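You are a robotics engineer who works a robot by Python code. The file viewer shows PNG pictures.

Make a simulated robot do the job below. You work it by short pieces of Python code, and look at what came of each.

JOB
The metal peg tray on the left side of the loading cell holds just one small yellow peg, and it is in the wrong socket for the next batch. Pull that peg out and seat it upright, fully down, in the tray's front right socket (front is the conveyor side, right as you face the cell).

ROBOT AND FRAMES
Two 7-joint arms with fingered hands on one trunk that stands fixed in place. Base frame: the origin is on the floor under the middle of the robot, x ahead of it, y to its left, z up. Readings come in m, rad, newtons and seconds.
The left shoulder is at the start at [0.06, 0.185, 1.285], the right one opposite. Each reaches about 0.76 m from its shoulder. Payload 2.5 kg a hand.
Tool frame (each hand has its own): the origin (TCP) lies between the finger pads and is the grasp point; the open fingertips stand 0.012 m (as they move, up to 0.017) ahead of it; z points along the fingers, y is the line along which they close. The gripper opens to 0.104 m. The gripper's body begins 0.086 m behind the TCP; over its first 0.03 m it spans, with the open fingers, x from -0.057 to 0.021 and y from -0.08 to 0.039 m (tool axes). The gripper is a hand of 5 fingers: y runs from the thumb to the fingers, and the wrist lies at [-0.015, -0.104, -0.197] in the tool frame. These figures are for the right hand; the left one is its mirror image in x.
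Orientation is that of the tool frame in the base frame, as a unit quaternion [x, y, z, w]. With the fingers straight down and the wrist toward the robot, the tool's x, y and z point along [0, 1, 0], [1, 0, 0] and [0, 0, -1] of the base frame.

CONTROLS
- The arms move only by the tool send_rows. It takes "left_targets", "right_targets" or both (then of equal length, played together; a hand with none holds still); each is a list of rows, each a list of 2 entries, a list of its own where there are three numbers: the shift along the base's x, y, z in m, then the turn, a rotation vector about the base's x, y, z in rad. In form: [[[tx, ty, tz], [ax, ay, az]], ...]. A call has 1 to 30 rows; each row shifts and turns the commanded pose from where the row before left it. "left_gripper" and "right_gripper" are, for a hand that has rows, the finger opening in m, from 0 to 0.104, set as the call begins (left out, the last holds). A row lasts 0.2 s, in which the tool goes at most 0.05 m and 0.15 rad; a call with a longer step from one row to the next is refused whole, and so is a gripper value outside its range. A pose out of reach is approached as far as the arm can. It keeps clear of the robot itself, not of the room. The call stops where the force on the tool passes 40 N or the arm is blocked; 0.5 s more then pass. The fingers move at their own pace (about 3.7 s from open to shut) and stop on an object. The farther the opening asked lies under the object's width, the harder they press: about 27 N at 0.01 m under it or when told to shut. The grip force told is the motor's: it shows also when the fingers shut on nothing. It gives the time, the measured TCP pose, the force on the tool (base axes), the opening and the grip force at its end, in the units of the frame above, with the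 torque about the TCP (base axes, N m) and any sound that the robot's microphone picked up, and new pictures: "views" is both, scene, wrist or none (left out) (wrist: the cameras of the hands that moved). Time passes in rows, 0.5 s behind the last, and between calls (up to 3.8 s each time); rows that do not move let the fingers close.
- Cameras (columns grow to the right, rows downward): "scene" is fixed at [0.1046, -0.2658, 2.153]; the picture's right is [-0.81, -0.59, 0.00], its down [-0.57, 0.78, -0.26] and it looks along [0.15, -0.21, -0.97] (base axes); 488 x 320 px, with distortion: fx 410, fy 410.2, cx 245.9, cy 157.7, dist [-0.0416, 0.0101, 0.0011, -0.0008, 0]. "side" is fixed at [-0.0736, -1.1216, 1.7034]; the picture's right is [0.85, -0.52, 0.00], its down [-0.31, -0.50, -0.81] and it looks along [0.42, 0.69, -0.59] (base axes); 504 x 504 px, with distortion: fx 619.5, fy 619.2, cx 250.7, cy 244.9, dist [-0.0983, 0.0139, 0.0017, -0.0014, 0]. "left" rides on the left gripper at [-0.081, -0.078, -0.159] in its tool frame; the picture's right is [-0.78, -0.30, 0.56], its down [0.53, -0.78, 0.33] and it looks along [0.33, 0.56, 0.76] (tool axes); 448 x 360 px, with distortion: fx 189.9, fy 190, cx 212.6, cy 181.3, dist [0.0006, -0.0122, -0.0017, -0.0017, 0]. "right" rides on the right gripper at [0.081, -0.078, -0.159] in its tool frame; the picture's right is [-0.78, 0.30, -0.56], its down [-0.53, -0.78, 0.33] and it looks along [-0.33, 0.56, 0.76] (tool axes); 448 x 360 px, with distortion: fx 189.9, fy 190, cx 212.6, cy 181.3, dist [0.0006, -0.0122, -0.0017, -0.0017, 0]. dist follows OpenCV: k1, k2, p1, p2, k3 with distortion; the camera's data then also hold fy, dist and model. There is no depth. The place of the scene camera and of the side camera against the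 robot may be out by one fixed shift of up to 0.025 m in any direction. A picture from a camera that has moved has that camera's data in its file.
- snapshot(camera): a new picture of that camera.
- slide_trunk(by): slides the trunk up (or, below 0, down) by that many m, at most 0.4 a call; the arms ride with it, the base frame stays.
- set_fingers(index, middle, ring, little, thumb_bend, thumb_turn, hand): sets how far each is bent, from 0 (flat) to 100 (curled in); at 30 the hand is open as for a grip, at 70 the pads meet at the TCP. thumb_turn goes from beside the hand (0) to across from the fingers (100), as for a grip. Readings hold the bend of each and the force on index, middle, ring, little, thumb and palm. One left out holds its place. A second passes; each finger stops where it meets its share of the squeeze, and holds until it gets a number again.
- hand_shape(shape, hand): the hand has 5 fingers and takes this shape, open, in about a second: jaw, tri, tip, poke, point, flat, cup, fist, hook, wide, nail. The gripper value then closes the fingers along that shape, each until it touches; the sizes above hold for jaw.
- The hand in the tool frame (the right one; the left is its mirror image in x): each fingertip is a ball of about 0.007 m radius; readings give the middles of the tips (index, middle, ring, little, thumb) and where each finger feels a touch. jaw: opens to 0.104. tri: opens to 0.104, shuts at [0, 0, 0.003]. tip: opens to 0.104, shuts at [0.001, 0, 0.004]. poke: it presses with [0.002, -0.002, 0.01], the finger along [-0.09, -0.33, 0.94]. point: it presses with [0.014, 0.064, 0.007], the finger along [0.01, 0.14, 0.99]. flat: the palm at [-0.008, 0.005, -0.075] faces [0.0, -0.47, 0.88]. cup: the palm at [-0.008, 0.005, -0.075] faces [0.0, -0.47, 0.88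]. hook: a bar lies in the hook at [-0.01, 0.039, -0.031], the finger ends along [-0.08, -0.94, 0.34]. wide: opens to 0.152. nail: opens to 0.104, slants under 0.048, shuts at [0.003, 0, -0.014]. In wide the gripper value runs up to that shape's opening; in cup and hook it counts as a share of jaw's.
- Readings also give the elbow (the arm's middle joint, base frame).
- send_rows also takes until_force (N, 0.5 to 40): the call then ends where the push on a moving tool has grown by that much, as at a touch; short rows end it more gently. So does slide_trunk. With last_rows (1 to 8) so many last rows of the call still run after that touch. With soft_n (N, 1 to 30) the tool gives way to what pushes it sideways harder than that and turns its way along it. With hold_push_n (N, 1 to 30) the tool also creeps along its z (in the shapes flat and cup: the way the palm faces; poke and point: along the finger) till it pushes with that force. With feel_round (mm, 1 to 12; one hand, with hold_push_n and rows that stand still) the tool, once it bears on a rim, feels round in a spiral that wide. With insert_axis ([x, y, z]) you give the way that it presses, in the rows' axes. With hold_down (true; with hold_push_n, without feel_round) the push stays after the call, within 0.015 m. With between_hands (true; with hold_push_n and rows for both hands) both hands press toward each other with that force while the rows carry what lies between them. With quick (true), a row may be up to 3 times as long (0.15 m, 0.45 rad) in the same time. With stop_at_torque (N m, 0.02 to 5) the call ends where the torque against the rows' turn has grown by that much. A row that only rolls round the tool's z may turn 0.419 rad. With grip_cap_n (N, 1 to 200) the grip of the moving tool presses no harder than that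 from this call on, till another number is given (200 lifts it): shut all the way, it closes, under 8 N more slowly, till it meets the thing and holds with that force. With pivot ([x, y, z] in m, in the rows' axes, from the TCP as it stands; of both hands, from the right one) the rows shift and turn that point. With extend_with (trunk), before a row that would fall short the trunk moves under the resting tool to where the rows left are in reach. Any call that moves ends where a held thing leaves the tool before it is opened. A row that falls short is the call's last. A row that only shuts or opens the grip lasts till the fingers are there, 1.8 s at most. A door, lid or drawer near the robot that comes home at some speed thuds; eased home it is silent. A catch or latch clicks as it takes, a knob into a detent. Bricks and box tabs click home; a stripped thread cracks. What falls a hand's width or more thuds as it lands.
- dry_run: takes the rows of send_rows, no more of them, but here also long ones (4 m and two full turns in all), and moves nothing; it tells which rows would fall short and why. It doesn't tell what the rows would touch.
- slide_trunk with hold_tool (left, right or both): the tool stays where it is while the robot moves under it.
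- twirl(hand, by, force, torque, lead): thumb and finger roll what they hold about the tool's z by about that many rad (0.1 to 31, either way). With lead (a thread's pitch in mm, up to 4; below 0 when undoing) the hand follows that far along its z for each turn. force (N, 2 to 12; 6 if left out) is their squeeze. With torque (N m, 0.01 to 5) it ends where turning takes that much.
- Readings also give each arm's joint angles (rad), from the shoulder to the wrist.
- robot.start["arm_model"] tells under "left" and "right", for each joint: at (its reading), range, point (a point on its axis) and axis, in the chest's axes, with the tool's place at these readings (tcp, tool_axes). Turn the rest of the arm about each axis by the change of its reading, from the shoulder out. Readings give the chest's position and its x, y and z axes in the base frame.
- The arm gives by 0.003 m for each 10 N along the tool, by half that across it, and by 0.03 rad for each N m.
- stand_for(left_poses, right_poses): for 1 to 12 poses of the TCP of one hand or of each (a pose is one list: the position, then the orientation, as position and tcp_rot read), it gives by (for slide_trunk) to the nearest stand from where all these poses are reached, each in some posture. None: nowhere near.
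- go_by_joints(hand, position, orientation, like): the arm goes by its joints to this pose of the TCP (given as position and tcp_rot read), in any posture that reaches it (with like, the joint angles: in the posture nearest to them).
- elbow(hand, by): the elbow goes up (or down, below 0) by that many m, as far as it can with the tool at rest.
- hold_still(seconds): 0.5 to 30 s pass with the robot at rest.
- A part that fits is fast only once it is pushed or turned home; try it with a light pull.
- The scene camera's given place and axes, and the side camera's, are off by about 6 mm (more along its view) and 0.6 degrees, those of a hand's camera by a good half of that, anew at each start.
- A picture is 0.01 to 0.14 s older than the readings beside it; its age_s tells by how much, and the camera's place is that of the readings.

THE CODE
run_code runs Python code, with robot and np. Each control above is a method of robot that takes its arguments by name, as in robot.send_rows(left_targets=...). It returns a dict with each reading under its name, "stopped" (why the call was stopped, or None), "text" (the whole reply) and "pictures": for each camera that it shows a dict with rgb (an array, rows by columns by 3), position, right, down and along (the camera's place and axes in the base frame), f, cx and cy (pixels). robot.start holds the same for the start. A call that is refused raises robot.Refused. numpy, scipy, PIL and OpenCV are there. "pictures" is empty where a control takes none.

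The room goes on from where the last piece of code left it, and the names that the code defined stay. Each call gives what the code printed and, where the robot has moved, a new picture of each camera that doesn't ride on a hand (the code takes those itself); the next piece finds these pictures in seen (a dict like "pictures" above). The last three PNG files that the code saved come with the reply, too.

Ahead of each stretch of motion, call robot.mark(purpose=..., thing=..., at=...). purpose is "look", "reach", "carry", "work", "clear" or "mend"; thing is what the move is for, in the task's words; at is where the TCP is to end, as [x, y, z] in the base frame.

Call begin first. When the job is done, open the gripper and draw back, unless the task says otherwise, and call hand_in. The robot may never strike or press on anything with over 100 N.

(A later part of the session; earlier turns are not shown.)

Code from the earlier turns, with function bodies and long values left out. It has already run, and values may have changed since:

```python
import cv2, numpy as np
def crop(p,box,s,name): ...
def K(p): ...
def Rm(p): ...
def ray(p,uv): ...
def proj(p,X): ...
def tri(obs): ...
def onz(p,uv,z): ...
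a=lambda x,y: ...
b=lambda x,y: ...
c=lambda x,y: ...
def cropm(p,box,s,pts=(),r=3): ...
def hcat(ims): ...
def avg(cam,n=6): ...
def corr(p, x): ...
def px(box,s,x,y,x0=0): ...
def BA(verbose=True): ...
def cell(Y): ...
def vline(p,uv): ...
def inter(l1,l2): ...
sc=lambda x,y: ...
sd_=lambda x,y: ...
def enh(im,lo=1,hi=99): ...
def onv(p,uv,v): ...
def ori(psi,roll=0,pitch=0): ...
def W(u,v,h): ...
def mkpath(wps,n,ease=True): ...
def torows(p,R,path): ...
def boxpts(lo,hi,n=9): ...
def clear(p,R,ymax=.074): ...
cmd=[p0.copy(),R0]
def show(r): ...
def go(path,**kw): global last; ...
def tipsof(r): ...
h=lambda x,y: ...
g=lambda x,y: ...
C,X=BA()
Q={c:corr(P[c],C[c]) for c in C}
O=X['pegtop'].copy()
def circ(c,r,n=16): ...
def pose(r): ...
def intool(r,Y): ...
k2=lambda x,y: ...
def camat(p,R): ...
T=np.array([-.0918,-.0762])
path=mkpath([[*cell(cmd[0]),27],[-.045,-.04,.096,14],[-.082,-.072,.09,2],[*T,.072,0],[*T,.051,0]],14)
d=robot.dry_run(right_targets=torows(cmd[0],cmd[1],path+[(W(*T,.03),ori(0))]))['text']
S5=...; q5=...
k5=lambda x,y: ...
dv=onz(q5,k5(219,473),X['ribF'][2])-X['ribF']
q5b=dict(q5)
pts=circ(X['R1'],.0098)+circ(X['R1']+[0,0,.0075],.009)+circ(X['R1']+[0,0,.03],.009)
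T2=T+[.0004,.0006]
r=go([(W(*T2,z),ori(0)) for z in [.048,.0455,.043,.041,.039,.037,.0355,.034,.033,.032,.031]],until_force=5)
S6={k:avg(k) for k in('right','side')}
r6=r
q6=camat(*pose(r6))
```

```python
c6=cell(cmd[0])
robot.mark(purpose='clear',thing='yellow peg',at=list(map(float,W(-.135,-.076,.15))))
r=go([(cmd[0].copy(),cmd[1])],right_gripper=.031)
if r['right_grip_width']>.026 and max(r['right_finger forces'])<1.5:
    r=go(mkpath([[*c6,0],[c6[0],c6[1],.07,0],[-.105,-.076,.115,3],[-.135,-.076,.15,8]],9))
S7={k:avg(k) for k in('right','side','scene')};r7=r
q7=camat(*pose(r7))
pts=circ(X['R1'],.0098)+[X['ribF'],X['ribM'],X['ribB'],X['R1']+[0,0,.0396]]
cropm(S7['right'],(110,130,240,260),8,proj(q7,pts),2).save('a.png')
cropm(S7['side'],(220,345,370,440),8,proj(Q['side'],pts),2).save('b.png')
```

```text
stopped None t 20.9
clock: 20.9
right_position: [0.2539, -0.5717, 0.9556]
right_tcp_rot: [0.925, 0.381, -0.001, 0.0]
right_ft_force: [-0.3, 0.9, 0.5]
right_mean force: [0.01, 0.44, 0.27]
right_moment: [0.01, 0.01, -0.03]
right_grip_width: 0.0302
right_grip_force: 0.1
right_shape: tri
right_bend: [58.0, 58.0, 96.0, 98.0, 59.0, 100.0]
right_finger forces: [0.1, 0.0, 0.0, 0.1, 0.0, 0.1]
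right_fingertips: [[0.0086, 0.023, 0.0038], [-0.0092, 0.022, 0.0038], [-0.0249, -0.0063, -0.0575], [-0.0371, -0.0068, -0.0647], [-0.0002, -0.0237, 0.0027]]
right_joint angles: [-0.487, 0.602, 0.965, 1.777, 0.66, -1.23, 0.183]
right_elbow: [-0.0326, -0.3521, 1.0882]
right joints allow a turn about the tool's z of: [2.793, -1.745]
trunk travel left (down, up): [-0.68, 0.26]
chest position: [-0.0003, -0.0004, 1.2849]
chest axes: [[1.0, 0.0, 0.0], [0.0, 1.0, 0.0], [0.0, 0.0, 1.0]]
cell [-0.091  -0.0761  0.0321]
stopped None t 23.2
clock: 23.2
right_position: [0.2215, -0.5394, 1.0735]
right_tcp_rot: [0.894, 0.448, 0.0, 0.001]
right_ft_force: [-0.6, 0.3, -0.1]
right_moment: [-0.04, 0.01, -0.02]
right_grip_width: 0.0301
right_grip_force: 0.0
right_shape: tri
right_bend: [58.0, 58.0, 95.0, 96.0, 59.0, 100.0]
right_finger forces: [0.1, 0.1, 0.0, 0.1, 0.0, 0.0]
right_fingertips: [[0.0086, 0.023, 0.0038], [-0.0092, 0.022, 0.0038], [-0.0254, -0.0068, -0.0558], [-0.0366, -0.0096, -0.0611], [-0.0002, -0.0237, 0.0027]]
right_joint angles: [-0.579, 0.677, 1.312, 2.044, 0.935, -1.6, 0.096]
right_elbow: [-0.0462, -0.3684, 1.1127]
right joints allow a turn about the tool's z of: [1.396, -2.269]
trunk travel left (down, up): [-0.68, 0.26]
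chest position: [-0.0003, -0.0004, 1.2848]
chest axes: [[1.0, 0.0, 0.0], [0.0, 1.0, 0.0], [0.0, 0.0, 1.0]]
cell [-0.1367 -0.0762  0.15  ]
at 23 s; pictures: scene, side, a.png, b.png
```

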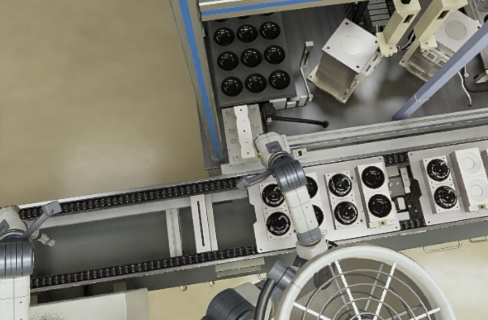

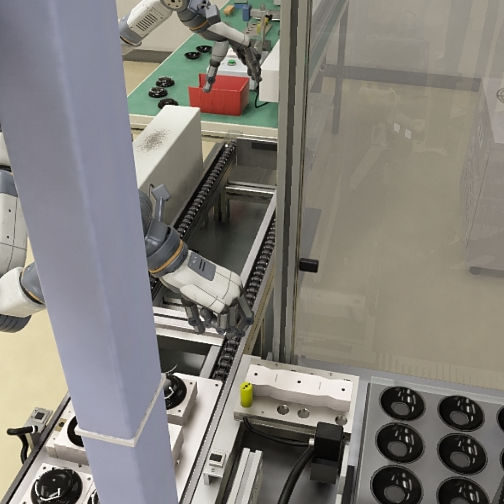

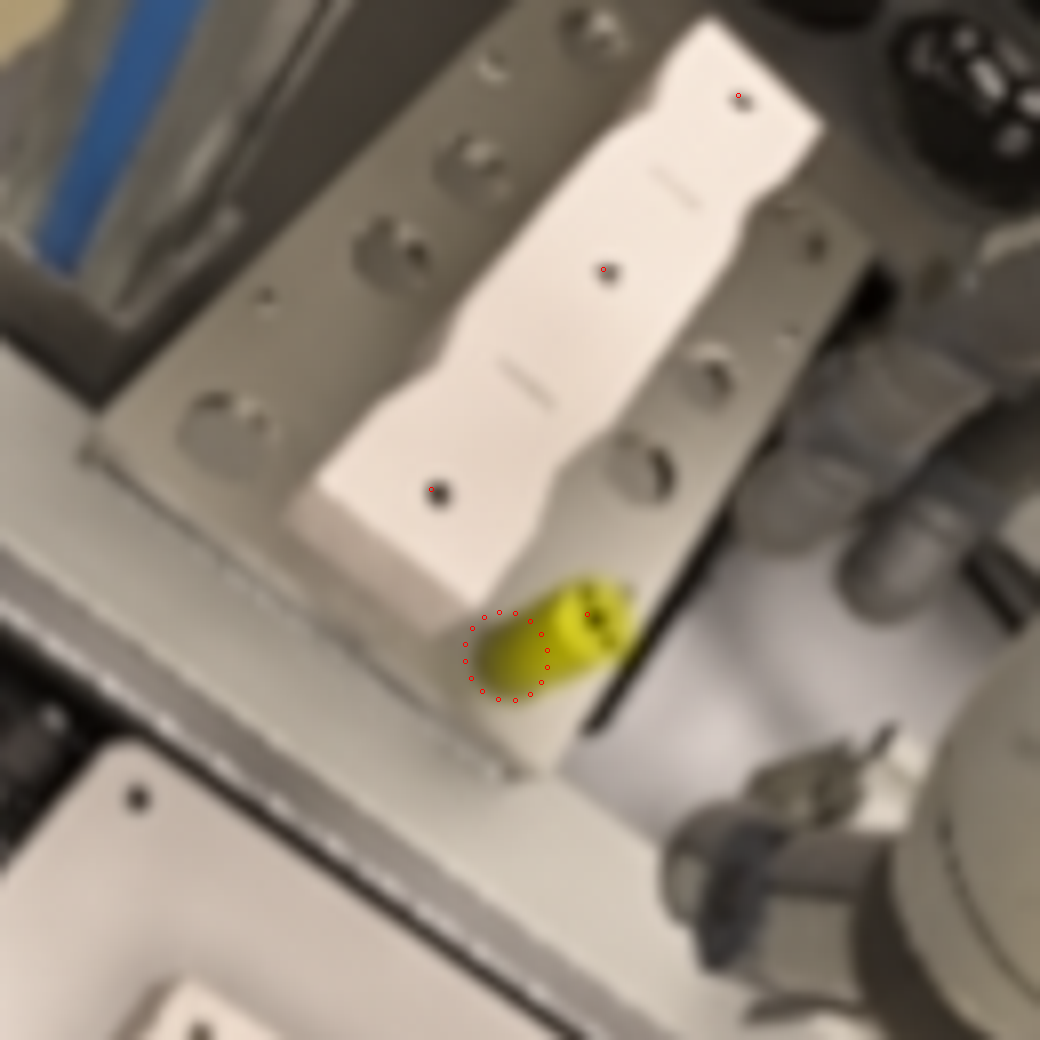

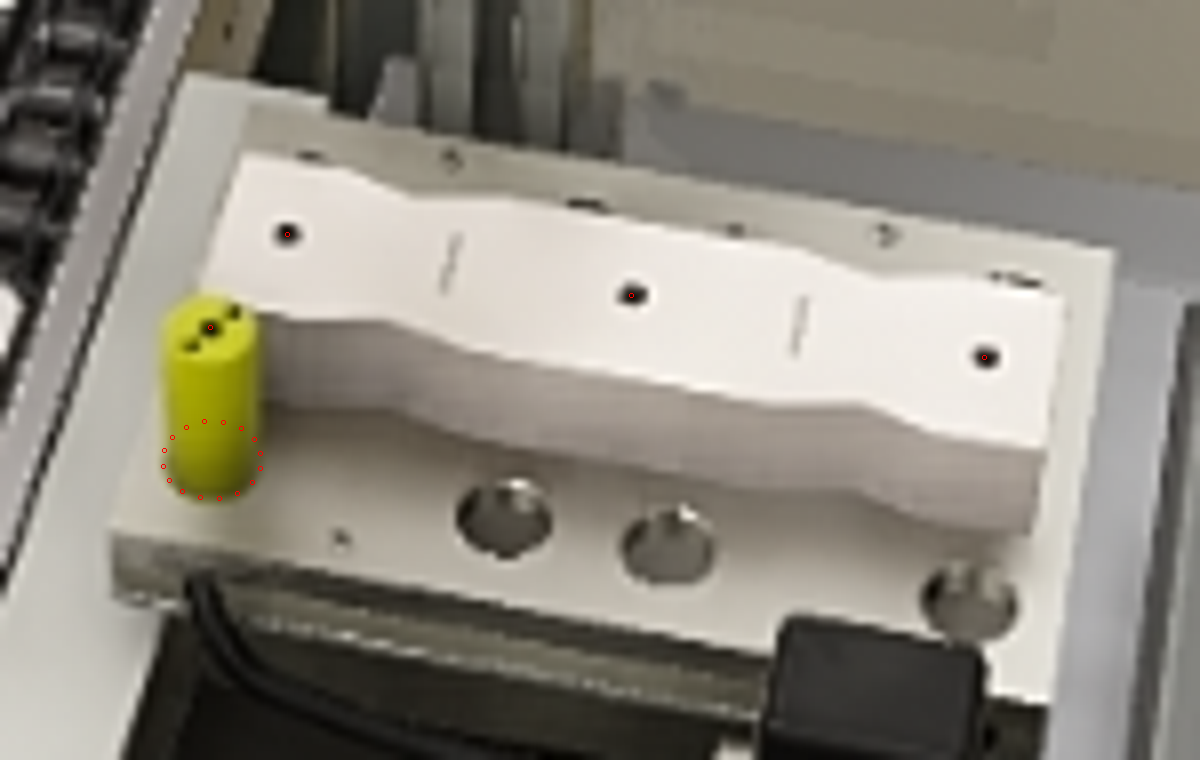

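Request:
hand_in()

```text
Handed in.
```

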